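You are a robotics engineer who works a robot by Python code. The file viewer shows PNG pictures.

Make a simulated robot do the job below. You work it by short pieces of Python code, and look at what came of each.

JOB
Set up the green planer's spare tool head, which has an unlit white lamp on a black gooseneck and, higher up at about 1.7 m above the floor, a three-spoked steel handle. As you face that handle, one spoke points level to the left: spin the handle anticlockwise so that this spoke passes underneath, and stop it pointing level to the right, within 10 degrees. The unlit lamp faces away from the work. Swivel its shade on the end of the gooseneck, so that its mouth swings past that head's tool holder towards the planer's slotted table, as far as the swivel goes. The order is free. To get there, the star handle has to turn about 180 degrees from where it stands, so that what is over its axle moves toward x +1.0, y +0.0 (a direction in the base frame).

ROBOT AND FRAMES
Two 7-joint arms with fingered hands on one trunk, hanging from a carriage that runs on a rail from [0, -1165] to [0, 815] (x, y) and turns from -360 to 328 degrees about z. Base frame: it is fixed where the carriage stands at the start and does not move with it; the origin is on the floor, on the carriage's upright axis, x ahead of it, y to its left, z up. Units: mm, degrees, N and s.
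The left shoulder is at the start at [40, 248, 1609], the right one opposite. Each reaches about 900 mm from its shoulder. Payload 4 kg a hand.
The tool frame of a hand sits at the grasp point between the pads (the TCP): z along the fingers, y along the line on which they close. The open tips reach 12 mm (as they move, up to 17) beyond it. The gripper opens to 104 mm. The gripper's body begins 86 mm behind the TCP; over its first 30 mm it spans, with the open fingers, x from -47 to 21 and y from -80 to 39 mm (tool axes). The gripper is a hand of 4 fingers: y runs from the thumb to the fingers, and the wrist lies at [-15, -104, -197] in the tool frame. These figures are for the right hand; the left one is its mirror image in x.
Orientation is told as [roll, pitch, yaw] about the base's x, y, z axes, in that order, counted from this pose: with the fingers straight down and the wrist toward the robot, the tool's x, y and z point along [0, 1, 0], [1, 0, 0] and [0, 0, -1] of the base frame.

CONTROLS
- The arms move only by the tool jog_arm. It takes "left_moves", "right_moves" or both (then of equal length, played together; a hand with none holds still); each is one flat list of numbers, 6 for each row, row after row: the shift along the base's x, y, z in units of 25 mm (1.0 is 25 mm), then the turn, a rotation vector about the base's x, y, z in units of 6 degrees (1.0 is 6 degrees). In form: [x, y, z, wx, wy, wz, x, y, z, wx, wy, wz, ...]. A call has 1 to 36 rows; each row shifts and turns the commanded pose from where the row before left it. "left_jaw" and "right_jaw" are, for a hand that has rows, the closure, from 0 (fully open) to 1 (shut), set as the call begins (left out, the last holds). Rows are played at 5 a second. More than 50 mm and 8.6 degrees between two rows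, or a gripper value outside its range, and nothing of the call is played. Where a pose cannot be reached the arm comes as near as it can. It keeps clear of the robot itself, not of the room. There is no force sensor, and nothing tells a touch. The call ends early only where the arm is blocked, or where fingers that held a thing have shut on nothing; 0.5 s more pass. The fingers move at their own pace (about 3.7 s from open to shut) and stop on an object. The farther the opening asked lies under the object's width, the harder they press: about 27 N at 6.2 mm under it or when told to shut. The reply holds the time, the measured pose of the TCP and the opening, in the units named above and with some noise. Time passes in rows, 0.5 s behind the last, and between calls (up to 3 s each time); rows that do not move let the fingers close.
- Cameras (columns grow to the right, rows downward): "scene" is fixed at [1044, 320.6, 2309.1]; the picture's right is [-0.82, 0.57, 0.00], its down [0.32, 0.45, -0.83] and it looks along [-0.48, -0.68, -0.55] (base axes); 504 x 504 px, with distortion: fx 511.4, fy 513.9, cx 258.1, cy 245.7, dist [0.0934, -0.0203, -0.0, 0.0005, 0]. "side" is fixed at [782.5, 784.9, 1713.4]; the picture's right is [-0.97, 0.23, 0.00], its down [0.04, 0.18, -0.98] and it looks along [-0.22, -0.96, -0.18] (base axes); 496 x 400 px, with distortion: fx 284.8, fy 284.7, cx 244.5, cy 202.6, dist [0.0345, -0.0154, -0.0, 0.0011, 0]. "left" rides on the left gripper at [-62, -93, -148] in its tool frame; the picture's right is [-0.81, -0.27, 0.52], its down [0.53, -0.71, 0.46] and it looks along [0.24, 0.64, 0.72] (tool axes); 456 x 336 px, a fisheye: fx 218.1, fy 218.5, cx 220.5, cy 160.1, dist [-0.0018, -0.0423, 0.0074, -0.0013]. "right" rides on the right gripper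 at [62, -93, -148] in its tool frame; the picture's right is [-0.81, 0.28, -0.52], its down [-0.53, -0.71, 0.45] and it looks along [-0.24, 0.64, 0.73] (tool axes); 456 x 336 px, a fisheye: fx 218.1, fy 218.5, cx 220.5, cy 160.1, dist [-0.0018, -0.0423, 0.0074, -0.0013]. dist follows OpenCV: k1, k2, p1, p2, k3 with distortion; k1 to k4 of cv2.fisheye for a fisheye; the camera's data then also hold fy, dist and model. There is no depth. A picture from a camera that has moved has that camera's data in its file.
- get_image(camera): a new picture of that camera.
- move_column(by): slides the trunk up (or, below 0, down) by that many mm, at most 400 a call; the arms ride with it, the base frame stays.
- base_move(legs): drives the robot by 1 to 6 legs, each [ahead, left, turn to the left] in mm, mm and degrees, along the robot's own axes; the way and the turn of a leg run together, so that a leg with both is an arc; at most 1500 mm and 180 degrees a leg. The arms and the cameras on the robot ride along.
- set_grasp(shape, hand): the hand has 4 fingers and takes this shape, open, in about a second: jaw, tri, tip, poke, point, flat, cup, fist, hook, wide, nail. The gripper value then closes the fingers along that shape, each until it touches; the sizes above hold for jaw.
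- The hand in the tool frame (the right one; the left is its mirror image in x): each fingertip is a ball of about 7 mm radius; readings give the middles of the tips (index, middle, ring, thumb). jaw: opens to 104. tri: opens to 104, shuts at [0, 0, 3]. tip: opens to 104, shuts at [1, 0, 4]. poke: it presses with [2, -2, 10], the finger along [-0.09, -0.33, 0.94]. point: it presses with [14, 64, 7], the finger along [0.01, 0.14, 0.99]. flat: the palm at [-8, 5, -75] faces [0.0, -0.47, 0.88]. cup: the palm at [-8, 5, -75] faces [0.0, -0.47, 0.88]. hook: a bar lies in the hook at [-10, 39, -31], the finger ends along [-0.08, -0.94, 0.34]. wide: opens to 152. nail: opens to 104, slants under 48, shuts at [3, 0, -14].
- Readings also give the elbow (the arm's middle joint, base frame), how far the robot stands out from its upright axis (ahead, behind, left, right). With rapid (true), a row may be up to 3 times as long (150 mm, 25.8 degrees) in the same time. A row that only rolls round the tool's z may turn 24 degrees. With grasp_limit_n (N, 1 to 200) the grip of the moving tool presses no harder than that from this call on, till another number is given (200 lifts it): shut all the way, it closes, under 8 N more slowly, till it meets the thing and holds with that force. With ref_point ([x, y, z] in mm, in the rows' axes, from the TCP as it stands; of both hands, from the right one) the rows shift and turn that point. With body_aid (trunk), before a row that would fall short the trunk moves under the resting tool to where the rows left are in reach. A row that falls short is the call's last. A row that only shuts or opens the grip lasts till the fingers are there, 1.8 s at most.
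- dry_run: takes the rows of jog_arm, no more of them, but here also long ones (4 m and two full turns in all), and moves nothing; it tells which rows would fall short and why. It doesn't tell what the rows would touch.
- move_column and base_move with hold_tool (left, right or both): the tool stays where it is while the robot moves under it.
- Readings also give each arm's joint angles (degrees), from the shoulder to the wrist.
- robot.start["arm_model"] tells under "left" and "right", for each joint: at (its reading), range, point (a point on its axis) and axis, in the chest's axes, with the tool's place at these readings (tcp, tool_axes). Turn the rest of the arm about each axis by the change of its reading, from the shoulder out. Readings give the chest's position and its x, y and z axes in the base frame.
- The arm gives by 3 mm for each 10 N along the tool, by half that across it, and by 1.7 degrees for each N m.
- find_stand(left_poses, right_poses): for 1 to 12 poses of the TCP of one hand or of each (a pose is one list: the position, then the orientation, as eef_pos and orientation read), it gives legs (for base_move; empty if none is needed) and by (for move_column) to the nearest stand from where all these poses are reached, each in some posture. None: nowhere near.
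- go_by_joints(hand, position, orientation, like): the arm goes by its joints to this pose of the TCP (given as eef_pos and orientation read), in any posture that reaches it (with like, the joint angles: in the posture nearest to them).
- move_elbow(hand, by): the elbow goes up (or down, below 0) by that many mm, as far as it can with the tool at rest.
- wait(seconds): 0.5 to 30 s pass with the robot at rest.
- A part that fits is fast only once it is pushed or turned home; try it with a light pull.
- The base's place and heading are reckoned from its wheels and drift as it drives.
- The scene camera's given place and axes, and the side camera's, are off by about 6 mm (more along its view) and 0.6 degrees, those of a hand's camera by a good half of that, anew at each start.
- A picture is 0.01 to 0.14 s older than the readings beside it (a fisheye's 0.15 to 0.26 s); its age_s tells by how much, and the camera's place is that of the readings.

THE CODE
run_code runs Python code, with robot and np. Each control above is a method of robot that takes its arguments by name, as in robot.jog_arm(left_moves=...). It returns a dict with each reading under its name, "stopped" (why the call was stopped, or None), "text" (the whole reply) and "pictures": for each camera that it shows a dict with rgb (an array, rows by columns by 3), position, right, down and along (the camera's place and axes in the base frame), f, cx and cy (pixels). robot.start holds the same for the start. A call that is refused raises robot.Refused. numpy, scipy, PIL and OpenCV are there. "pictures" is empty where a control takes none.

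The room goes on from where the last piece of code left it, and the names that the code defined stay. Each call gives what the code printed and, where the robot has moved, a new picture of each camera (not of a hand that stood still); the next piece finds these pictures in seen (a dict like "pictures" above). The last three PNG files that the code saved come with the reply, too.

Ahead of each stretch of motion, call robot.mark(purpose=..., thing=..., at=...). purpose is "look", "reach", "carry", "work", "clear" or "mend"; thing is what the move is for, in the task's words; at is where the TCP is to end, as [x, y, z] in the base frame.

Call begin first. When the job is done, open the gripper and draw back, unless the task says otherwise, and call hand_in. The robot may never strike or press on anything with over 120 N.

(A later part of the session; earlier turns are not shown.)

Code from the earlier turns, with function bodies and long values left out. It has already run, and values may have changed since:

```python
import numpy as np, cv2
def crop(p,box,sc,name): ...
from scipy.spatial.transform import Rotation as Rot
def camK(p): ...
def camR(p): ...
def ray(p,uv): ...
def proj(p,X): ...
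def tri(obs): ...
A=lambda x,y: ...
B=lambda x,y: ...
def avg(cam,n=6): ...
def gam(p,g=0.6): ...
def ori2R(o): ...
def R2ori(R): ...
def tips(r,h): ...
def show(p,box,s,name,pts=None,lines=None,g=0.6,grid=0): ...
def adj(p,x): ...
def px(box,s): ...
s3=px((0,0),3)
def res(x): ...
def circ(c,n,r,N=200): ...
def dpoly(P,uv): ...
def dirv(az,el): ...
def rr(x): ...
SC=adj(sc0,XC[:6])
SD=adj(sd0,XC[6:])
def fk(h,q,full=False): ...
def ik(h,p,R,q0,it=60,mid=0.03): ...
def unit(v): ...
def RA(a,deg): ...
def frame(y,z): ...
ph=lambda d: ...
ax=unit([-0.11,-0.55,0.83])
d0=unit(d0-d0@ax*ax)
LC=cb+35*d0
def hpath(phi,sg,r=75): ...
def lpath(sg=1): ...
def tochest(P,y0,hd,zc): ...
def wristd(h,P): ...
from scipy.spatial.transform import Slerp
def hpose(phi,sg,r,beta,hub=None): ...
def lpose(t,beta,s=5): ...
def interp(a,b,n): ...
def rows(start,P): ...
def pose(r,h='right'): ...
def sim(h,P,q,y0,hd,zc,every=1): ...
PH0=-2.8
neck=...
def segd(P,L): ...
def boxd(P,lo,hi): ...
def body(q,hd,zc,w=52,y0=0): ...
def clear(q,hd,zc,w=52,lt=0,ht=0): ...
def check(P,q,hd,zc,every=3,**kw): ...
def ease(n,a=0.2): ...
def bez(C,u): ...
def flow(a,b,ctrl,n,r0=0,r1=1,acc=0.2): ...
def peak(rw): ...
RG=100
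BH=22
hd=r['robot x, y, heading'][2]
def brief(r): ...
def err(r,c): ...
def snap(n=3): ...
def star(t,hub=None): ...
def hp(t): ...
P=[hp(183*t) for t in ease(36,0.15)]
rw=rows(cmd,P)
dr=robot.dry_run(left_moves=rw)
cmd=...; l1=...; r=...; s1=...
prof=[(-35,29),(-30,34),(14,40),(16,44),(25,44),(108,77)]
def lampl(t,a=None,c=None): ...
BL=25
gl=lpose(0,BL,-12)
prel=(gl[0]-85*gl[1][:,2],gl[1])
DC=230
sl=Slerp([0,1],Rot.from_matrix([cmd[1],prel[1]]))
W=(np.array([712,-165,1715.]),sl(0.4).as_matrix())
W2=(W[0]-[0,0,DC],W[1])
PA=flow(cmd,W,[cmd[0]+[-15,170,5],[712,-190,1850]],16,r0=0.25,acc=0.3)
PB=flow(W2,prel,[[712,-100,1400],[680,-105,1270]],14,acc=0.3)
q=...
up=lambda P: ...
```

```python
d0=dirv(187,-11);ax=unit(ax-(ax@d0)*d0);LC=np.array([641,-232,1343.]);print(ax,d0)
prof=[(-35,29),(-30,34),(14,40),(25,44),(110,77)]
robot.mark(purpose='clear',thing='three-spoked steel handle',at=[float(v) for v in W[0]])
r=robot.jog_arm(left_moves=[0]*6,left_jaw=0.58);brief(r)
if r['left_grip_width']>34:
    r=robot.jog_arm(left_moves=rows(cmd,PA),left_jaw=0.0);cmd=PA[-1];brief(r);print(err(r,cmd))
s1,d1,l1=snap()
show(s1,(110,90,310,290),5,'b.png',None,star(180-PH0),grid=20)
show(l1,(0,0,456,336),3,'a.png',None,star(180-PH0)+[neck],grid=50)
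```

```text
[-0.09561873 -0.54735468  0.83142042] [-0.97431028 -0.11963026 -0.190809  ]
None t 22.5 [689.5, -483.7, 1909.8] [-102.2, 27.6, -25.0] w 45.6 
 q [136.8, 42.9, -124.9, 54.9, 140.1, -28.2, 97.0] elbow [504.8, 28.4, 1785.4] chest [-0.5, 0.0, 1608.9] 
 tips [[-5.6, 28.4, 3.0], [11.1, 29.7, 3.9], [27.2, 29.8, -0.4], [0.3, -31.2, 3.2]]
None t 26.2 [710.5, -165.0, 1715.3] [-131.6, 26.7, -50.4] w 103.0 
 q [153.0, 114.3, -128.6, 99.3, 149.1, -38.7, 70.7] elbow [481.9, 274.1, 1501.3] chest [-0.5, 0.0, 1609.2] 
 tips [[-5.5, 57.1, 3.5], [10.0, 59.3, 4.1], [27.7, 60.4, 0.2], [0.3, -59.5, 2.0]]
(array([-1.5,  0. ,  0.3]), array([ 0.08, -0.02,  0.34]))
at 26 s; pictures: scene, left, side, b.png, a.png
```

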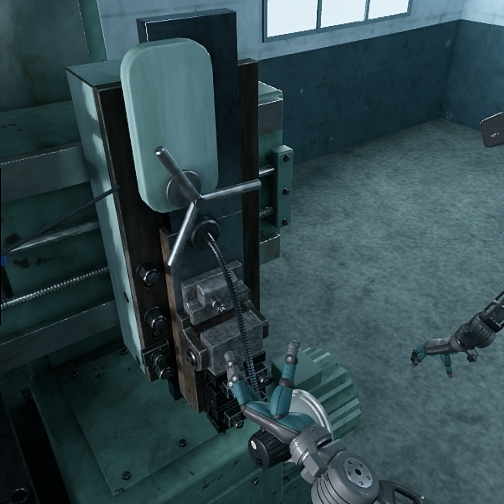

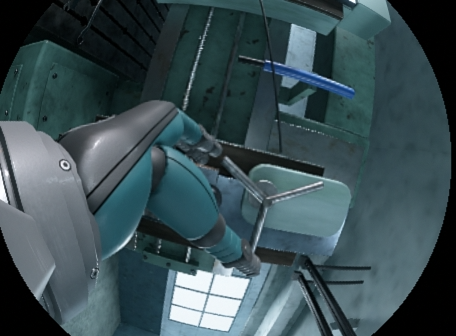

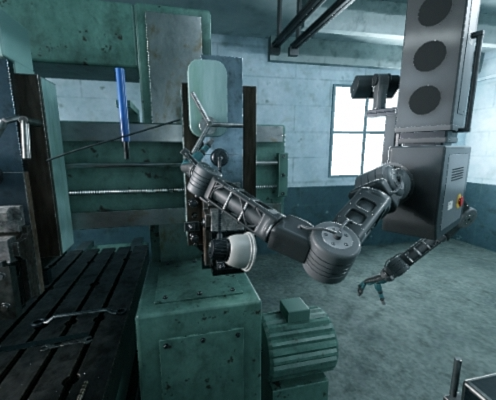

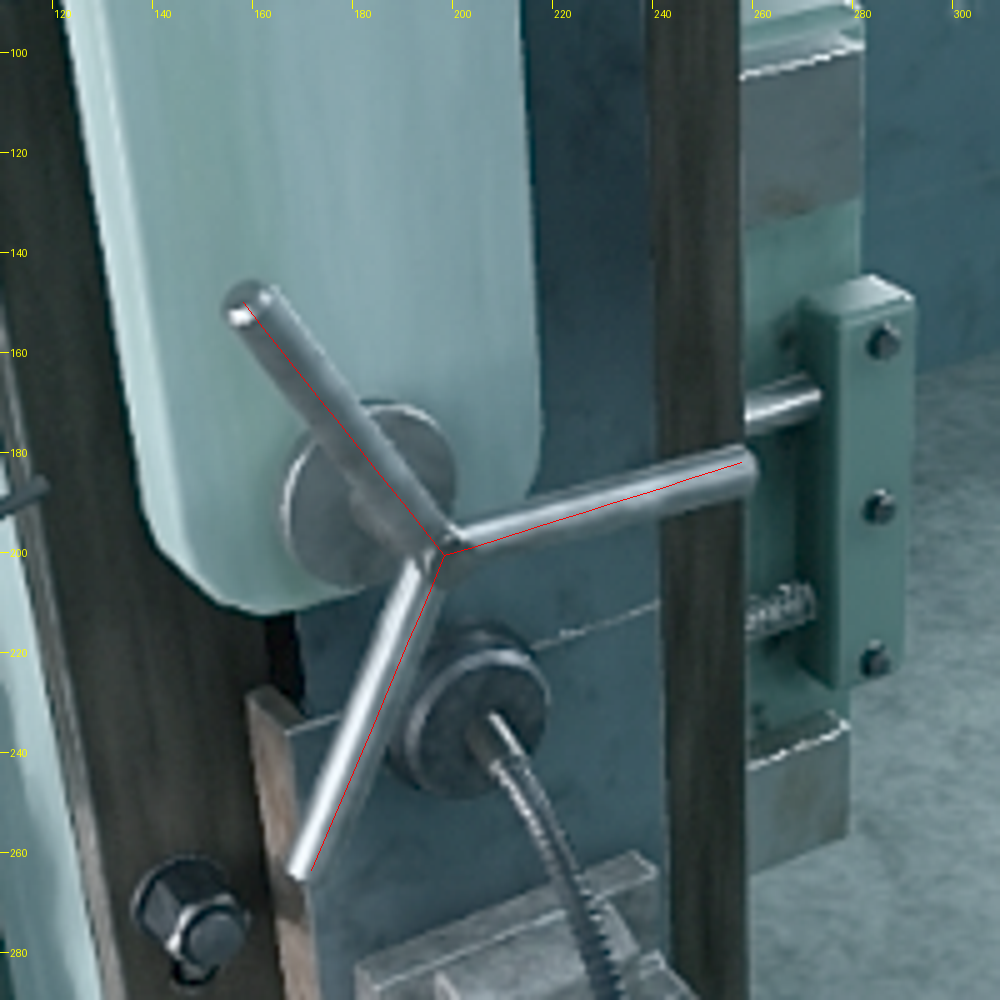

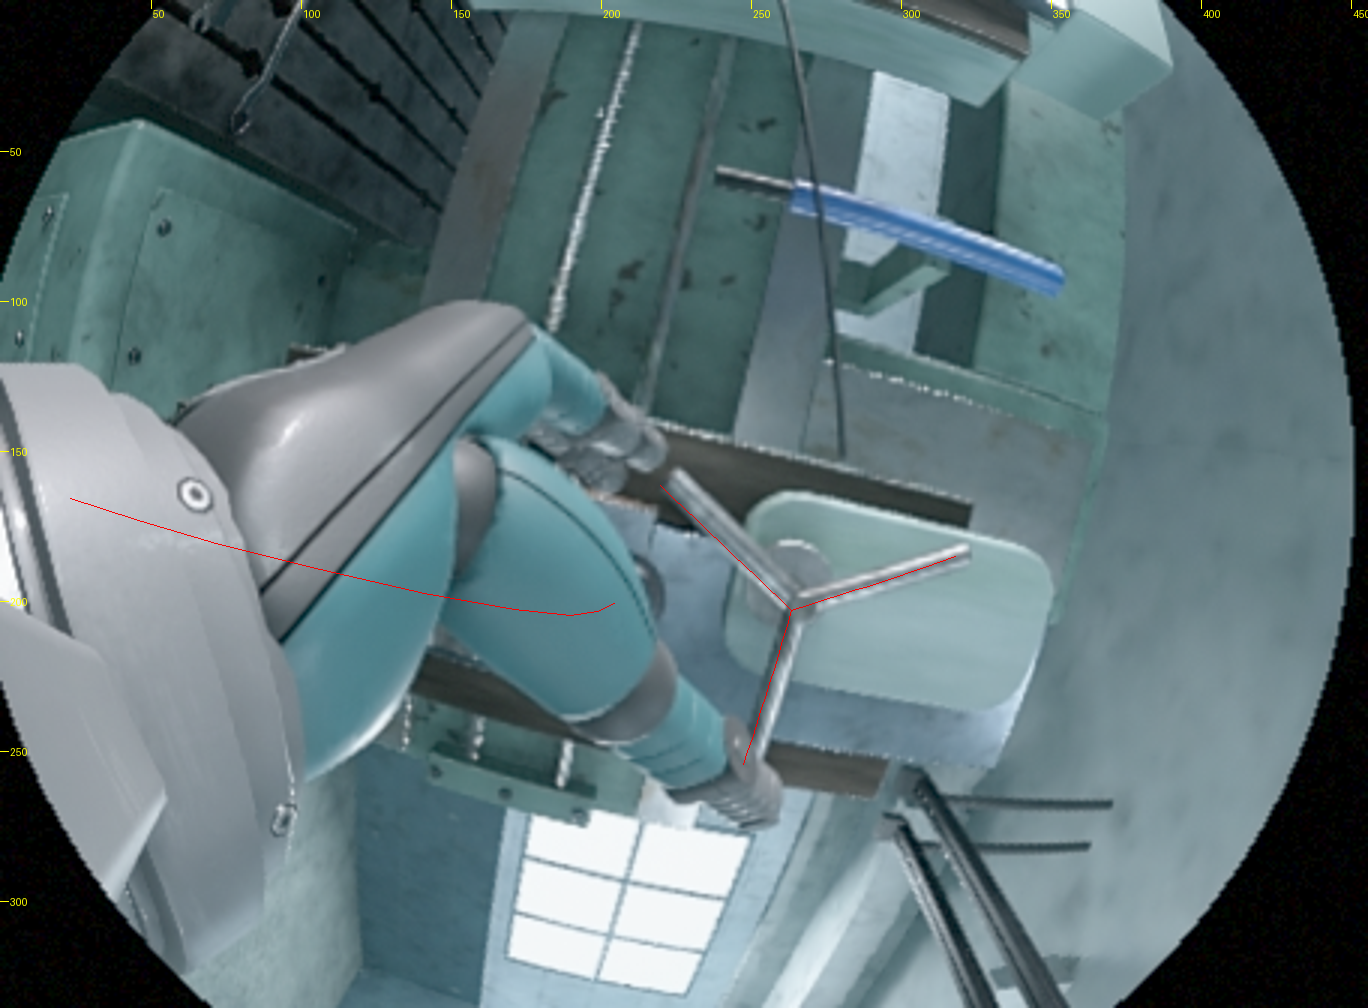

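```python
qn=np.array(r['left_joint angles'])
for DC,BL in [(230,25),(260,25),(260,15)]:
    gl=lpose(0,BL,-12);prel=(gl[0]-80*gl[1][:,2],gl[1]);W2=(cmd[0]-[0,0,DC],cmd[1])
    PB=flow(W2,prel,[[715,-85,1390],[680,-100,1260]],14,acc=0.3)
    print('==',DC,BL,{k:int(v) for k,v in clear(qn,hd,1609-DC,w=104).items()})
    print(robot.dry_run(left_moves=rows(cmd,up(PB+[gl]+[lpose(t,BL,-12) for t in range(15,196,15)])))['text'])
    q=check([W2]+PB+[gl],[30,60,0,100,140,-40,70],hd,1609-DC,every=3,w=104,ht=181)
    for t in range(45,181,45): q=check([lpose(t-22,BL,-12),lpose(t,BL,-12)],q,hd,1609-DC,w=76,lt=t,ht=181)
```

```text
== 230 25 {'neck': 98, 'shade': 122, 'cap': 66, 'head': 211, 'star': 379}
left hand would fall short: row 9, 10, 11, 12, 13, 14, 15, 16, 17, 18, 19, 20, 21, 22, 23, 24, 25, 26, 27, 28 (row 9: joint 1, 2, 3 at its end (1 is at the shoulder); short by 11.0 mm and 2.0 degrees; another posture of the arm reaches the last pose; with body_aid the robot looks for a place from which the rows are in reach)
left fingertips at the last pose, as now bent (base frame): [[598.0, -213.0, 1612.0], [613.0, -208.0, 1619.0], [627.0, -198.0, 1623.0], [656.0, -265.0, 1525.0]]
2 [ 712. -156. 1474.] [  3.  48.  43.  99. 119. -55.  88.] 0.0 {'neck': 96, 'shade': 118, 'cap': 62, 'head': 213, 'star': 358}
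5 [ 708. -122. 1408.] [  8.  30.  50.  97. 117. -69.  85.] 0.0 {'neck': 78, 'shade': 94, 'cap': 36, 'head': 223, 'star': 421}
8 [ 691. -123. 1319.] [ 10.  16.  52.  92. 121. -77.  79.] 0.0 {'neck': 73, 'shade': 58, 'cap': 30, 'head': 213, 'star': 479}
11 [ 671. -186. 1269.] [ 15.   6.  48.  84. 123. -79.  73.] 0.0 {'neck': 78, 'shade': 38, 'cap': 42, 'head': 147, 'star': 480}
14 [ 667. -219. 1267.] [ 19.   3.  46.  81. 123. -79.  71.] 0.0 {'neck': 82, 'shade': 37, 'cap': 47, 'head': 115, 'star': 465}
15 [ 653. -231. 1345.] [ 19.   2.  42.  93. 120. -69.  80.] 0.0 {'neck': 32, 'shade': 6, 'cap': 9, 'head': 103, 'star': 391}
1 [ 648. -224. 1349.] [ 24.  -4.  48.  93. 117. -67.  37.] 0.0 {'neck': 20, 'shade': 0, 'cap': -4, 'head': 120, 'star': 393}
1 [ 639. -222. 1349.] [ 29.  -8.  53.  92. 120. -70.  -9.] 0.0 {'neck': 22, 'shade': 0, 'cap': -4, 'head': 144, 'star': 393}
1 [ 631. -226. 1346.] [ 33.  -9.  58.  89. 123. -79. -55.] 0.0 {'neck': 24, 'shade': 0, 'cap': -4, 'head': 150, 'star': 396}
1 [ 629. -233. 1341.] [ 35.  -8.  59.  88. 124. -89. -98.] 0.0 {'neck': 25, 'shade': 0, 'cap': -4, 'head': 136, 'star': 404}
== 260 25 {'neck': 86, 'shade': 112, 'cap': 53, 'head': 201, 'star': 398}
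left hand would fall short: row 9, 10, 11, 12, 13, 14, 15, 16, 17, 18, 19, 20, 21, 22, 23, 24, 25, 26, 27, 28 (row 9: joint 1, 2, 3 at its end (1 is at the shoulder); short by 7.0 mm and 1.0 degrees; another posture of the arm reaches the last pose; with body_aid the robot looks for a place from which the rows are in reach)
left fingertips at the last pose, as now bent (base frame): [[598.0, -213.0, 1642.0], [613.0, -207.0, 1649.0], [627.0, -198.0, 1653.0], [656.0, -264.0, 1555.0]]
2 [ 712. -155. 1446.] [  3.  48.  44.  99. 119. -55.  88.] 0.0 {'neck': 85, 'shade': 110, 'cap': 50, 'head': 205, 'star': 377}
5 [ 707. -120. 1389.] [  8.  31.  50.  98. 117. -68.  87.] 0.0 {'neck': 76, 'shade': 90, 'cap': 32, 'head': 224, 'star': 436}
8 [ 689. -127. 1309.] [ 10.  16.  52.  94. 120. -75.  81.] 0.0 {'neck': 76, 'shade': 56, 'cap': 35, 'head': 209, 'star': 485}
11 [ 671. -189. 1269.] [ 16.   6.  47.  88. 122. -76.  76.] 0.0 {'neck': 79, 'shade': 38, 'cap': 43, 'head': 145, 'star': 479}
14 [ 667. -219. 1267.] [ 19.   3.  45.  85. 123. -75.  75.] 0.0 {'neck': 82, 'shade': 37, 'cap': 47, 'head': 115, 'star': 465}
15 [ 653. -231. 1345.] [ 20.   4.  41.  96. 119. -66.  84.] 0.0 {'neck': 32, 'shade': 6, 'cap': 9, 'head': 103, 'star': 391}
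1 [ 648. -224. 1349.] [ 25.  -3.  46.  96. 116. -64.  40.] 0.0 {'neck': 20, 'shade': 0, 'cap': -4, 'head': 120, 'star': 393}
1 [ 639. -222. 1349.] [ 30.  -7.  52.  95. 118. -67.  -6.] 0.0 {'neck': 22, 'shade': 0, 'cap': -4, 'head': 144, 'star': 393}
1 [ 631. -226. 1346.] [ 34.  -9.  56.  93. 122. -75. -52.] 0.0 {'neck': 24, 'shade': 0, 'cap': -4, 'head': 150, 'star': 396}
1 [ 629. -233. 1341.] [ 36.  -8.  58.  91. 123. -85. -96.] 0.0 {'neck': 25, 'shade': 0, 'cap': -4, 'head': 136, 'star': 404}
== 260 15 {'neck': 86, 'shade': 112, 'cap': 53, 'head': 201, 'star': 398}
left hand would fall short: row 10, 11, 12, 13, 14, 15, 16, 17, 18, 19, 20, 21, 22, 23, 24, 25, 26, 27, 28 (row 10: joint 1, 2, 3 at its end (1 is at the shoulder); short by 6.0 mm and 1.0 degrees; another posture of the arm reaches the last pose; with body_aid the robot looks for a place from which the rows are in reach)
left fingertips at the last pose, as now bent (base frame): [[598.0, -206.0, 1636.0], [612.0, -199.0, 1643.0], [626.0, -190.0, 1647.0], [656.0, -272.0, 1561.0]]
2 [ 712. -155. 1446.] [  2.  49.  44.  99. 119. -55.  89.] 0.0 {'neck': 85, 'shade': 110, 'cap': 51, 'head': 205, 'star': 377}
5 [ 707. -121. 1392.] [  7.  33.  50.  99. 115. -67.  90.] 0.0 {'neck': 78, 'shade': 91, 'cap': 34, 'head': 225, 'star': 436}
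8 [ 690. -122. 1315.] [  7.  19.  52.  98. 117. -73.  86.] 0.0 {'neck': 82, 'shade': 61, 'cap': 40, 'head': 217, 'star': 490}
11 [ 669. -177. 1271.] [ 10.   9.  47.  95. 118. -71.  83.] 0.0 {'neck': 85, 'shade': 43, 'cap': 47, 'head': 159, 'star': 492}
14 [ 664. -205. 1270.] [ 12.   6.  44.  94. 118. -69.  83.] 0.0 {'neck': 84, 'shade': 37, 'cap': 47, 'head': 130, 'star': 478}
15 [ 653. -231. 1345.] [ 14.   9.  39. 102. 114. -60.  92.] 0.0 {'neck': 36, 'shade': 6, 'cap': 9, 'head': 105, 'star': 401}
1 [ 648. -224. 1349.] [ 18.  -3.  43. 105. 110. -51.  47.] 0.0 {'neck': 23, 'shade': 0, 'cap': -4, 'head': 123, 'star': 399}
1 [ 639. -222. 1349.] [ 27. -13.  50. 101. 119. -56.  -8.] 0.0 {'neck': 25, 'shade': 0, 'cap': -4, 'head': 148, 'star': 399}
1 [ 631. -226. 1346.] [ 36. -14.  57.  92. 127. -73. -57.] 0.0 {'neck': 27, 'shade': 0, 'cap': -4, 'head': 145, 'star': 403}
1 [ 629. -233. 1341.] [  41.   -9.   60.   83.  129.  -92. -100.] 0.0 {'neck': 28, 'shade': 0, 'cap': -4, 'head': 130, 'star': 411}
at 26 s; pictures: scene, side
```

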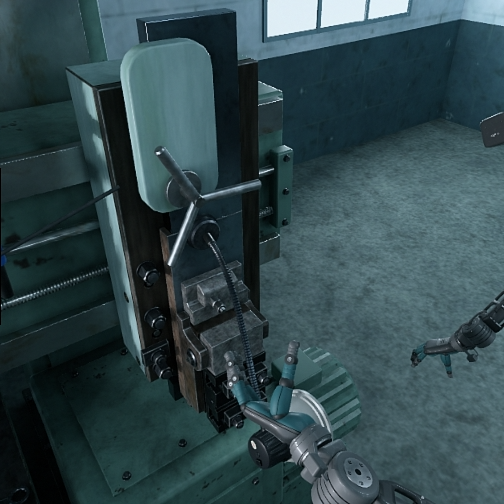

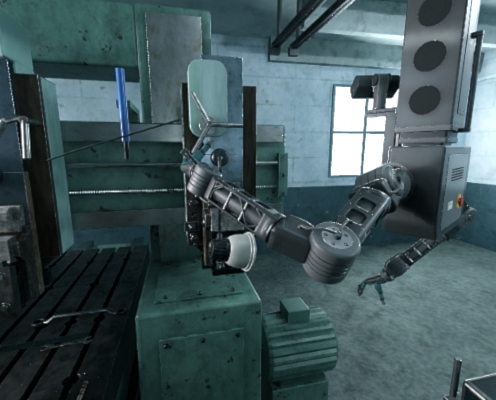

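```python
DC=250;BL=22
gl=lpose(0,BL,-12)
W3=(np.array([690,-100,1285.]),gl[1]);W3u=(W3[0]+[0,0,DC],W3[1])
pc=tochest([W3u],0,hd,1609)[0]
for seed in ([8,15,52,92,121,-77,79],[15,25,35,92,131,-77,79]):
    qt,e=ik('left',*pc,seed,mid=0.0);print(qt.round(1),e)
    for t in np.linspace(0,1,9):
        q=qn+(qt-qn)*t;T,RT,J,_=fk('left',q,True);Rz=RA([0,0,1],hd)
        print((Rz@T+[0,0,1609]).round(0),'elbow',(Rz@J[3]+[0,0,1609]).round(0),{k:int(v) for k,v in clear(q,hd,1609,w=104,ht=181).items()})
print([min(clear(qt,hd,1609-z,w=104).values()).round(0) for z in range(0,251,25)])
```

```text
[  9.7  11.1  53.4  89.6 129.4 -78.8  84.3] 3.205882675179027e-13
[ 712. -164. 1714.] elbow [ 482.  272. 1501.] {'neck': 211, 'shade': 280, 'cap': 259, 'head': 260, 'star': 252}
[ 664. -187. 1794.] elbow [ 506.  269. 1578.] {'neck': 223, 'shade': 344, 'cap': 336, 'head': 279, 'star': 232}
[ 579. -247. 1845.] elbow [ 531.  224. 1630.] {'neck': 201, 'shade': 379, 'cap': 394, 'head': 241, 'star': 168}
[ 488. -297. 1867.] elbow [ 553.  155. 1641.] {'neck': 194, 'shade': 353, 'cap': 382, 'head': 185, 'star': 117}
[ 430. -314. 1877.] elbow [ 561.   85. 1608.] {'neck': 218, 'shade': 296, 'cap': 316, 'head': 164, 'star': 106}
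[ 438. -303. 1875.] elbow [ 548.   33. 1539.] {'neck': 206, 'shade': 213, 'cap': 236, 'head': 172, 'star': 108}
[ 515. -274. 1831.] elbow [ 509.   12. 1451.] {'neck': 163, 'shade': 146, 'cap': 176, 'head': 199, 'star': 125}
[ 622. -215. 1715.] elbow [ 440.   27. 1364.] {'neck': 126, 'shade': 115, 'cap': 135, 'head': 194, 'star': 195}
[ 690. -100. 1535.] elbow [ 345.   72. 1303.] {'neck': 129, 'shade': 122, 'cap': 101, 'head': 271, 'star': 348}
[  3.8  15.7  47.9  89.6 138.  -73.9  79.5] 3.575568062731947e-13
[ 712. -164. 1714.] elbow [ 482.  272. 1501.] {'neck': 211, 'shade': 280, 'cap': 259, 'head': 260, 'star': 252}
[ 669. -187. 1785.] elbow [ 504.  271. 1576.] {'neck': 219, 'shade': 335, 'cap': 326, 'head': 273, 'star': 232}
[ 591. -248. 1828.] elbow [ 529.  228. 1626.] {'neck': 188, 'shade': 365, 'cap': 374, 'head': 241, 'star': 167}
[ 505. -302. 1844.] elbow [ 551.  163. 1635.] {'neck': 169, 'shade': 354, 'cap': 374, 'head': 180, 'star': 107}
[ 448. -325. 1849.] elbow [ 561.   98. 1601.] {'neck': 184, 'shade': 298, 'cap': 314, 'head': 153, 'star': 85}
[ 451. -319. 1843.] elbow [ 549.   51. 1531.] {'neck': 171, 'shade': 221, 'cap': 239, 'head': 157, 'star': 84}
[ 520. -289. 1801.] elbow [ 511.   36. 1444.] {'neck': 131, 'shade': 155, 'cap': 175, 'head': 184, 'star': 115}
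[ 620. -225. 1695.] elbow [ 444.   58. 1361.] {'neck': 109, 'shade': 121, 'cap': 127, 'head': 178, 'star': 191}
[ 690. -100. 1535.] elbow [ 351.  110. 1305.] {'neck': 129, 'shade': 122, 'cap': 101, 'head': 271, 'star': 348}
[np.float64(102.0), np.float64(87.0), np.float64(67.0), np.float64(50.0), np.float64(36.0), np.float64(28.0), np.float64(29.0), np.float64(25.0), np.float64(29.0), np.float64(41.0), np.float64(57.0)]
at 26 s; pictures: none, as the robot has not moved
```

```python
Rz=RA([0,0,1],hd);sl=Slerp([0,1],Rot.from_matrix([cmd[1],gl[1]]));out=[]
for z in (1660,1620,1580,1540):
  for fr in (0.3,0.6,1.0):
    for y in (-100,-130):
      tg=(np.array([705,y,z]),sl(fr).as_matrix());pc=tochest([tg],0,hd,1609)[0]
      for seed in ([-20,60,40,95,150,-50,70],[0,50,30,95,150,-60,70],[10,70,0,95,160,-60,60],[40,80,-30,95,160,-60,60],[0,30,45,95,140,-70,70]):
        qt,e=ik('left',*pc,seed,mid=0.0,it=25)
        if e>0.5: continue
        X=np.array([Rz@fk('left',qn+(qt-qn)*t)[0]+[0,0,1609] for t in np.linspace(0,1,15)])
        out.append((segd(X,np.array([X[0],X[-1]])).max(),np.linalg.norm(np.diff(X,axis=0),axis=1).sum(),z,y,fr,qt.round(0)))
out.sort(key=lambda o:o[0])
for o in out[:16]: print(round(o[0]),round(o[1]),*o[2:])
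for DC in (330,400):
    prel=(gl[0]-80*gl[1][:,2],gl[1]);W2=(cmd[0]-[0,0,DC],cmd[1])
    PB=flow(W2,prel,[[700,-100,1290]],10,acc=0.3)
    print(DC,robot.dry_run(left_moves=rows(cmd,up(PB+[gl]+[lpose(t,BL,-12) for t in range(8,193,8)])))['text'])
```

```text
221 522 1660 -130 0.3 [-24.  55.  46.  99. 160. -46.  62.]
225 543 1620 -130 0.3 [-24.  52.  42.  97. 161. -48.  57.]
226 579 1540 -130 0.3 [-22.  48.  35.  91. 163. -53.  47.]
226 562 1580 -130 0.3 [-23.  50.  39.  95. 162. -50.  52.]
227 552 1660 -100 0.3 [-27.  53.  51.  99. 159. -49.  64.]
229 605 1540 -100 0.3 [-25.  46.  40.  92. 162. -57.  49.]
230 572 1620 -100 0.3 [-27.  50.  47.  97. 160. -51.  59.]
231 590 1580 -100 0.3 [-26.  48.  44.  95. 161. -54.  54.]
234 545 1660 -130 0.3 [-18.  52.  45.  99. 152. -47.  68.]
239 572 1660 -100 0.3 [-22.  50.  50.  99. 152. -51.  69.]
240 573 1620 -130 0.3 [-18.  48.  42.  97. 152. -50.  63.]
241 556 1660 -130 0.6 [-15.  50.  39.  97. 164. -48.  64.]
242 615 1540 -130 0.6 [-14.  42.  31.  88. 164. -58.  52.]
242 634 1540 -100 0.6 [-17.  41.  36.  89. 164. -61.  54.]
243 598 1580 -130 0.3 [-17.  45.  40.  95. 152. -53.  58.]
244 579 1620 -130 0.6 [-15.  47.  37.  95. 164. -51.  60.]
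330 left hand would fall short: row 7, 8, 9, 10, 11, 12, 13, 14, 15, 16, 17, 18, 19, 20, 21, 22, 23, 24, 25, 26, 27, 28, 29, 30, 31, 32, 33, 34, 35 (row 7: joint 1, 3 at its end (1 is at the shoulder); short by 25.0 mm and 6.0 degrees; another posture of the arm reaches the last pose; with body_aid the robot looks for a place from which the rows are in reach)
left fingertips at the last pose, as now bent (base frame): [[600.0, -209.0, 1712.0], [615.0, -204.0, 1719.0], [630.0, -196.0, 1722.0], [653.0, -267.0, 1626.0]]
400 left hand would fall short: row 7, 8, 9, 10, 11, 12, 13, 14, 15, 16, 17, 18, 19, 20, 21, 22, 23, 24, 25, 26, 27, 28, 29, 30, 31, 32, 33, 34, 35 (row 7: joint 1, 3, 5 at its end (1 is at the shoulder); short by 18.0 mm and 6.0 degrees; another posture of the arm reaches the last pose; with body_aid the robot looks for a place from which the rows are in reach)
left fingertips at the last pose, as now bent (base frame): [[600.0, -209.0, 1782.0], [615.0, -204.0, 1789.0], [630.0, -196.0, 1792.0], [653.0, -267.0, 1696.0]]
at 26 s; pictures: scene, side
```

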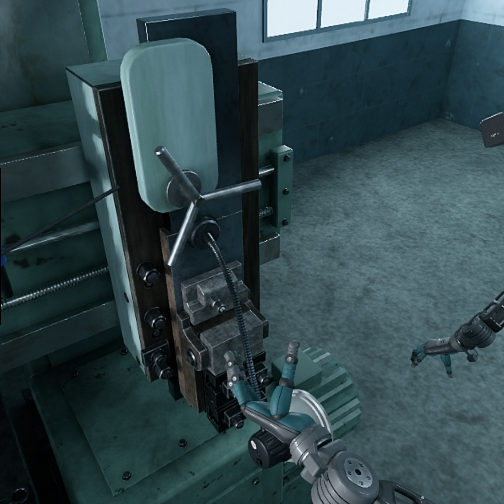

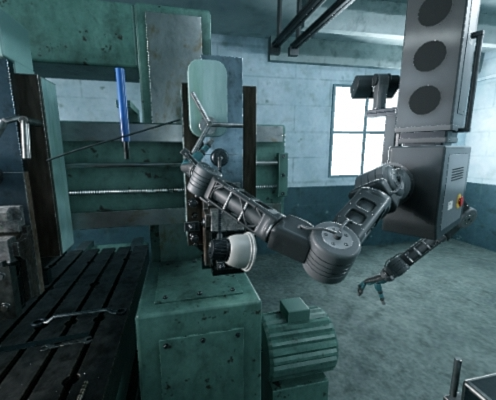

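```python
DC=250;prel=(gl[0]-80*gl[1][:,2],gl[1]);W2=(cmd[0]-[0,0,DC],cmd[1])
tail=[gl]+[lpose(t,BL,-12) for t in range(20,181,20)]
def short(t): return t.split('\n')[0][:20]+' ... '+t.split('\n')[0].partition('(')[2][:90]
for ctrl in ([[790,-250,1520],[800,-230,1230]],[[820,-290,1520],[820,-250,1230]],[[760,-250,1520],[780,-230,1230]]):
    PB=flow(cmd,prel,ctrl,20,acc=0.25)
    print('hold',ctrl,short(robot.dry_run(left_moves=rows(cmd,interp(cmd,(cmd[0]+[0,0,DC],cmd[1]),6)+up(PB+tail)))['text']))
for ctrl in ([[800,-260,1480],[800,-240,1230]],[[840,-300,1520],[830,-260,1230]],[[800,-300,1580],[830,-260,1230]]):
    PB=flow(W2,prel,ctrl,20,acc=0.25)
    print('ride',ctrl,short(robot.dry_run(left_moves=rows(cmd,up(PB+tail)))['text']))
q=qn
for z in range(25,251,25): q,e=ik('left',*tochest([cmd],0,hd,1609-z)[0],q,it=12,mid=0.005);print(z,q.round(0),round(e,1))
PB=flow(cmd,prel,[[820,-290,1520],[820,-250,1230]],20,acc=0.25)
q=check(PB+[gl],q,hd,1609-DC,every=2,w=104,ht=181)
```

```text
hold [[790, -250, 1520], [800, -230, 1230]] left hand would fall ... row 11: joint 5 at its end (1 is at the shoulder); short by 7.0 mm and 1.0 degrees; anothe
hold [[820, -290, 1520], [820, -250, 1230]] left hand would fall ... row 11: joint 5 at its end (1 is at the shoulder); short by 7.0 mm and 1.0 degrees; anothe
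hold [[760, -250, 1520], [780, -230, 1230]] left hand would fall ... row 12: joint 1, 5 at its end (1 is at the shoulder); short by 20.0 mm and 2.0 degrees; an
ride [[800, -260, 1480], [800, -240, 1230]] left hand would fall ... row 5: joint 3, 5 at its end (1 is at the shoulder); short by 12.0 mm and 1.0 degrees; ano
ride [[840, -300, 1520], [830, -260, 1230]] left hand would fall ... row 5: joint 3, 5 at its end (1 is at the shoulder); short by 20.0 mm and 2.0 degrees; ano
ride [[800, -300, 1580], [830, -260, 1230]] left hand would fall ... row 5: joint 3, 5 at its end (1 is at the shoulder); short by 15.0 mm and 1.0 degrees; ano
25 [ 152.  111. -126.   98.  150.  -39.   73.] 0.0
50 [ 150.  109. -123.   98.  150.  -38.   76.] 0.0
75 [ 148.  106. -119.   96.  150.  -38.   78.] 0.0
100 [ 145.  103. -115.   95.  150.  -38.   81.] 0.0
125 [ 143.  101. -111.   93.  149.  -39.   84.] 0.0
150 [ 141.   98. -107.   91.  148.  -40.   87.] 0.0
175 [ 140.   95. -103.   89.  147.  -41.   90.] 0.0
200 [138.  93. -99.  86. 145. -42.  93.] 0.0
225 [137.  90. -95.  83. 143. -44.  96.] 0.0
250 [136.  87. -92.  80. 141. -46.  98.] 0.0
1 [ 718. -172. 1704.] [115.  87. -73.  80. 143. -45.  96.] 0.0 {'neck': 202, 'shade': 271, 'cap': 248, 'head': 249, 'star': 245}
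3 [ 735. -191. 1667.] [ 99.  87. -64.  79. 154. -40.  86.] 0.0 {'neck': 180, 'shade': 241, 'cap': 211, 'head': 223, 'star': 233}
5 [ 759. -216. 1606.] [ 71.  86. -46.  78. 164. -39.  68.] 73.6 {'neck': 154, 'shade': 200, 'cap': 153, 'head': 200, 'star': 248}
7 [ 777. -235. 1537.] [ 34.  65.   3.  75. 149. -44.  76.] 0.0 {'neck': 139, 'shade': 172, 'cap': 116, 'head': 186, 'star': 263}
9 [ 787. -246. 1464.] [ 34.  44.  19.  71. 128. -56.  79.] 0.0 {'neck': 126, 'shade': 142, 'cap': 97, 'head': 161, 'star': 308}
11 [ 786. -250. 1390.] [ 34.  30.  31.  67. 120. -66.  75.] 0.0 {'neck': 125, 'shade': 137, 'cap': 84, 'head': 135, 'star': 362}
13 [ 768. -245. 1319.] [ 32.  21.  40.  65. 117. -74.  72.] 0.0 {'neck': 106, 'shade': 125, 'cap': 68, 'head': 122, 'star': 420}
15 [ 722. -230. 1270.] [ 25.  11.  46.  73. 117. -78.  72.] 0.0 {'neck': 98, 'shade': 88, 'cap': 50, 'head': 110, 'star': 462}
17 [ 680. -218. 1265.] [ 19.   5.  46.  83. 119. -77.  76.] 0.0 {'neck': 91, 'shade': 52, 'cap': 52, 'head': 116, 'star': 470}
19 [ 666. -215. 1268.] [ 17.   3.  45.  87. 121. -75.  76.] 0.0 {'neck': 83, 'shade': 37, 'cap': 47, 'head': 119, 'star': 469}
20 [ 653. -231. 1345.] [ 18.   4.  41.  97. 117. -66.  85.] 0.0 {'neck': 33, 'shade': 6, 'cap': 9, 'head': 104, 'star': 394}
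at 26 s; pictures: scene, side
```

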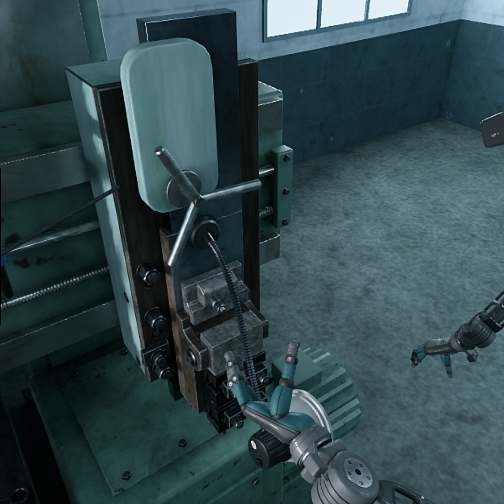

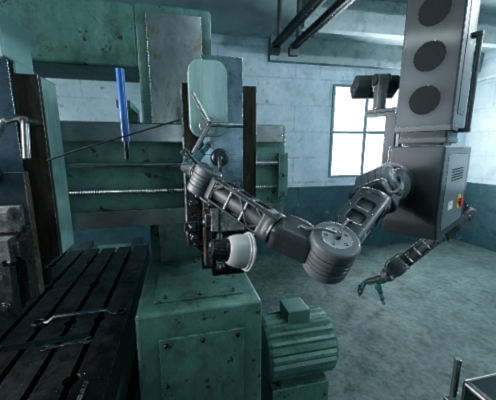

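```python
qh=np.array([136,87,-92,80,141,-46,98.])
def path2(a,b,ctrl,n,r0,bump):
    P=flow(a,b,ctrl,n,r0=r0,acc=0.25);T=ease(n,0.25)
    return [(p,Rot.from_rotvec(np.radians(bump)*6.75*t*(1-t)**2).as_matrix()@R) for (p,R),t in zip(P,T)]
for ctrl in ([[790,-250,1560],[800,-230,1230]],[[800,-290,1620],[810,-250,1230]]):
  for r0,bump in [(0.4,[0,0,0]),(0.4,[0,0,-10]),(0.4,[10,0,-8])]:
    PB=path2(cmd,prel,ctrl,20,r0,bump)
    print('hold',ctrl,r0,bump,peak(rows(cmd,PB)),short(robot.dry_run(left_moves=rows(cmd,interp(cmd,(cmd[0]+[0,0,DC],cmd[1]),6)+up(PB+tail)))['text']))
    q=qh;Q=[]
    for pc in tochest(PB,0,hd,1609-DC): q,e=ik('left',*pc,q,it=12,mid=0.01);Q.append(np.r_[q,e])
    Q=np.array(Q);print('    max',Q.max(0).round(0),'end',Q[-1].round(0))
```

```text
hold [[790, -250, 1560], [800, -230, 1230]] 0.4 [0, 0, 0] (20, np.float64(35.00919708763264), np.float64(4.744025792484003)) left hand would fall ... row 13: joint 1, 3, 5 at its end (1 is at the shoulder); short by 7.0 mm and 0.0 degrees; 
    max [132.  91.  30.  87. 164. -38.  98. 512.] end [  6.  17.  30.  87. 144. -63.  64.   0.]
hold [[790, -250, 1560], [800, -230, 1230]] 0.4 [0, 0, -10] (20, np.float64(35.00919708763264), np.float64(4.441076193181899)) every row is in reac ... 
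    max [132.  87.  35.  87. 164. -46.  98.  76.] end [  9.  12.  35.  87. 135. -67.  69.   0.]
hold [[790, -250, 1560], [800, -230, 1230]] 0.4 [10, 0, -8] (20, np.float64(35.00919708763264), np.float64(5.590723513357032)) every row is in reac ... 
    max [132.  87.  32.  87. 164. -47.  98. 240.] end [  8.  15.  32.  87. 140. -65.  67.   0.]
hold [[800, -290, 1620], [810, -250, 1230]] 0.4 [0, 0, 0] (20, np.float64(36.3006505866354), np.float64(4.744025792484003)) every row is in reac ... 
    max [132.  86.  34.  87. 164. -38.  98. 114.] end [  9.  13.  34.  87. 136. -66.  69.   0.]
hold [[800, -290, 1620], [810, -250, 1230]] 0.4 [0, 0, -10] (20, np.float64(36.3006505866354), np.float64(4.441076193181899)) every row is in reac ... 
    max [132.  86.  34.  87. 164. -46.  98.  16.] end [  9.  13.  34.  87. 137. -66.  68.   0.]
hold [[800, -290, 1620], [810, -250, 1230]] 0.4 [10, 0, -8] (20, np.float64(36.3006505866354), np.float64(5.590723513357032)) every row is in reac ... 
    max [132.  86.  33.  87. 164. -47.  98.  55.] end [  8.  14.  33.  87. 139. -65.  68.   0.]
at 26 s; pictures: scene, side
```

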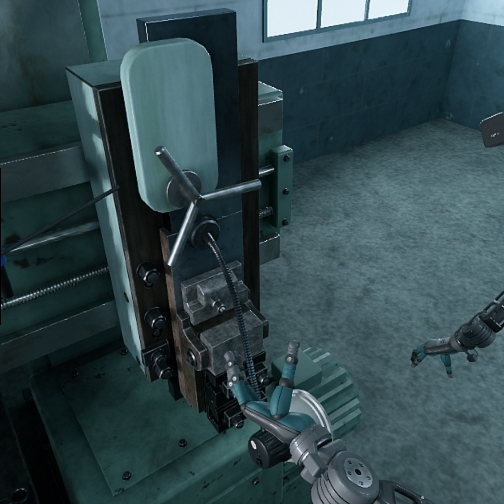

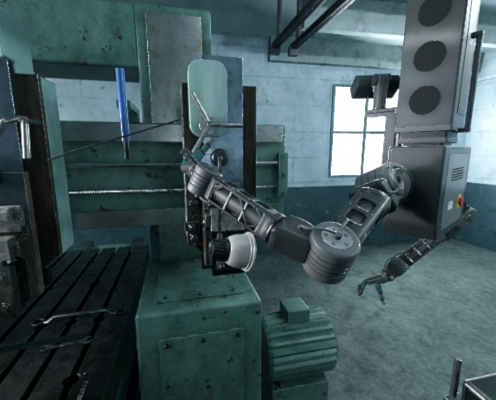

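```python
print('rod end',tri([(SC,(119,188)),(SD,(179,119.5)),(l1,(278,152))]))
o,d=ray(l1,(262,14));ts=np.arange(200,1500,2.);uv=proj(SD,o+ts[:,None]*d);e=[dpoly(np.array([s3(142,480),s3(525,365)]),u) for u in uv];print('rod far',(o+ts[np.argmin(e)]*d).round(0),min(e))
robot.mark(purpose='reach',thing='unlit white lamp on the black gooseneck',at=[float(v) for v in gl[0]])
r=robot.move_column(by=-250,hold_tool='left');brief(r);print(err(r,cmd),r['right_eef_pos'])
cmd=pose(r,'left');zc=r['chest position'][2]
PB=path2(cmd,prel,[[800,-290,1620],[810,-250,1230]],22,0.4,[0,0,-12])
dr=robot.dry_run(left_moves=rows(cmd,PB+tail));print(dr['text'])
print(robot.dry_run(left_moves=rows(cmd,PB))['text'])
q=check(PB+[gl],r['left_joint angles'],hd,zc,every=2,w=104,ht=181)
```

```text
rod end (array([ 764.89470111, -573.62822442, 1844.48917254]), [1.2, 0.3, 1.2])
rod far [1157. -552. 1716.] 0.021351044217032815
None t 30.4 [712.6, -164.9, 1714.8] [-131.5, 26.7, -50.5] w 103.0 
 q [157.6, 86.6, -114.6, 80.0, 142.5, -45.0, 97.7] elbow [530.2, 225.7, 1398.7] chest [-0.7, 0.1, 1360.4] 
 tips [[-5.5, 57.1, 3.5], [10.0, 59.3, 4.1], [27.7, 60.4, 0.2], [0.3, -59.5, 2.0]]
(array([ 0.6,  0.1, -0.2]), array([ 0.14, -0.09,  0.19])) [-132.0, -364.8, 732.4]
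every row is in reach
left fingertips at the last pose, as now bent (base frame): [[609.0, -205.0, 1387.0], [625.0, -202.0, 1392.0], [642.0, -196.0, 1394.0], [641.0, -268.0, 1295.0]]
every row is in reach
left fingertips at the last pose, as now bent (base frame): [[679.0, -270.0, 1263.0], [662.0, -274.0, 1260.0], [646.0, -276.0, 1253.0], [655.0, -158.0, 1280.0]]
1 [ 718. -173. 1708.] [125.  86. -82.  77. 144. -47.  95.] 0.0 {'neck': 204, 'shade': 276, 'cap': 254, 'head': 250, 'star': 244}
3 [ 734. -194. 1684.] [105.  82. -65.  71. 149. -51.  87.] 0.0 {'neck': 184, 'shade': 260, 'cap': 231, 'head': 225, 'star': 228}
5 [ 754. -220. 1633.] [ 86.  77. -49.  65. 153. -56.  78.] 0.0 {'neck': 159, 'shade': 230, 'cap': 191, 'head': 197, 'star': 222}
7 [ 768. -237. 1572.] [ 65.  72. -28.  62. 150. -59.  73.] 0.0 {'neck': 141, 'shade': 200, 'cap': 151, 'head': 187, 'star': 240}
9 [ 775. -247. 1507.] [ 46.  62.  -3.  64. 139. -62.  73.] 0.0 {'neck': 131, 'shade': 175, 'cap': 120, 'head': 181, 'star': 277}
11 [ 776. -250. 1441.] [ 36.  47.  17.  66. 127. -66.  75.] 0.0 {'neck': 121, 'shade': 151, 'cap': 95, 'head': 144, 'star': 323}
13 [ 769. -248. 1376.] [ 32.  33.  30.  67. 119. -71.  74.] 0.0 {'neck': 110, 'shade': 129, 'cap': 77, 'head': 125, 'star': 374}
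15 [ 749. -241. 1314.] [ 28.  21.  39.  70. 117. -74.  72.] 0.0 {'neck': 91, 'shade': 107, 'cap': 50, 'head': 115, 'star': 425}
17 [ 711. -227. 1271.] [ 23.  11.  45.  76. 118. -77.  73.] 0.0 {'neck': 91, 'shade': 77, 'cap': 45, 'head': 110, 'star': 463}
19 [ 677. -218. 1266.] [ 18.   5.  46.  84. 120. -76.  75.] 0.0 {'neck': 90, 'shade': 50, 'cap': 51, 'head': 117, 'star': 470}
21 [ 666. -215. 1268.] [ 17.   3.  45.  86. 121. -75.  76.] 0.0 {'neck': 83, 'shade': 37, 'cap': 47, 'head': 119, 'star': 469}
22 [ 653. -231. 1345.] [ 18.   4.  41.  97. 118. -66.  85.] 0.0 {'neck': 33, 'shade': 6, 'cap': 9, 'head': 104, 'star': 394}
at 30 s; pictures: scene, right, side
```

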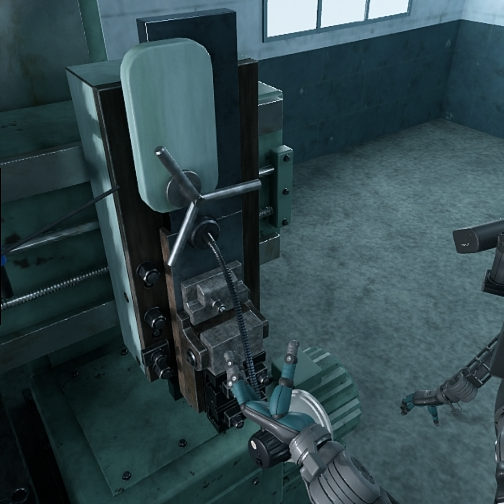

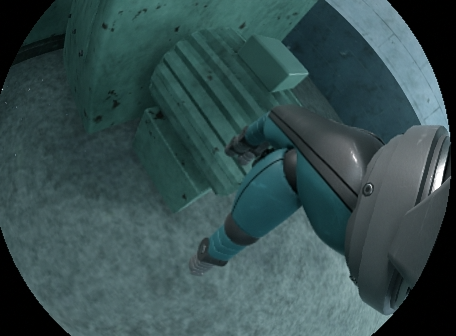

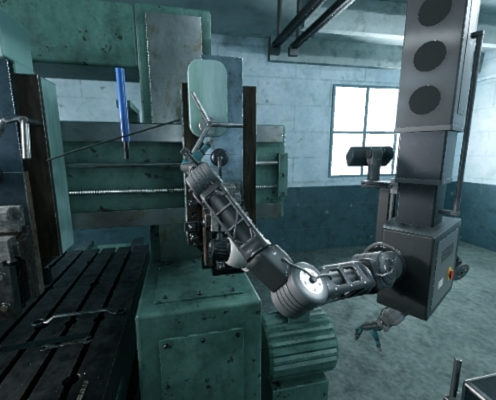

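```python
r=robot.jog_arm(left_moves=rows(cmd,PB),left_jaw=0.0);cmd=PB[-1];brief(r);print(err(r,cmd))
s1,d1,l1=snap();l2=l1;r2=r
show(l1,(0,0,456,336),3,'a.png',tips(r,'left'),lampl(0)+[neck],grid=50)
show(s1,(200,364,350,504),7,'b.png',tips(r,'left'),lampl(0),grid=20)
show(d1,(180,215,280,315),10,'c.png',tips(r,'left'),lampl(0),grid=20)
```

```text
None t 35.2 [665.4, -216.5, 1267.1] [-168.8, 9.8, -81.0] w 103.0 
 q [7.0, 15.8, 30.9, 86.6, 141.7, -63.8, 65.6] elbow [358.8, 86.3, 1058.5] chest [-0.8, 0.0, 1359.1] 
 tips [[-5.5, 57.1, 3.5], [10.0, 59.3, 4.1], [27.7, 60.4, 0.2], [0.3, -59.5, 2.0]]
(array([-0.5, -1.7, -0.9]), array([-0.12, -0.05,  0.05]))
at 35 s; pictures: scene, left, side, a.png, b.png, c.png
```

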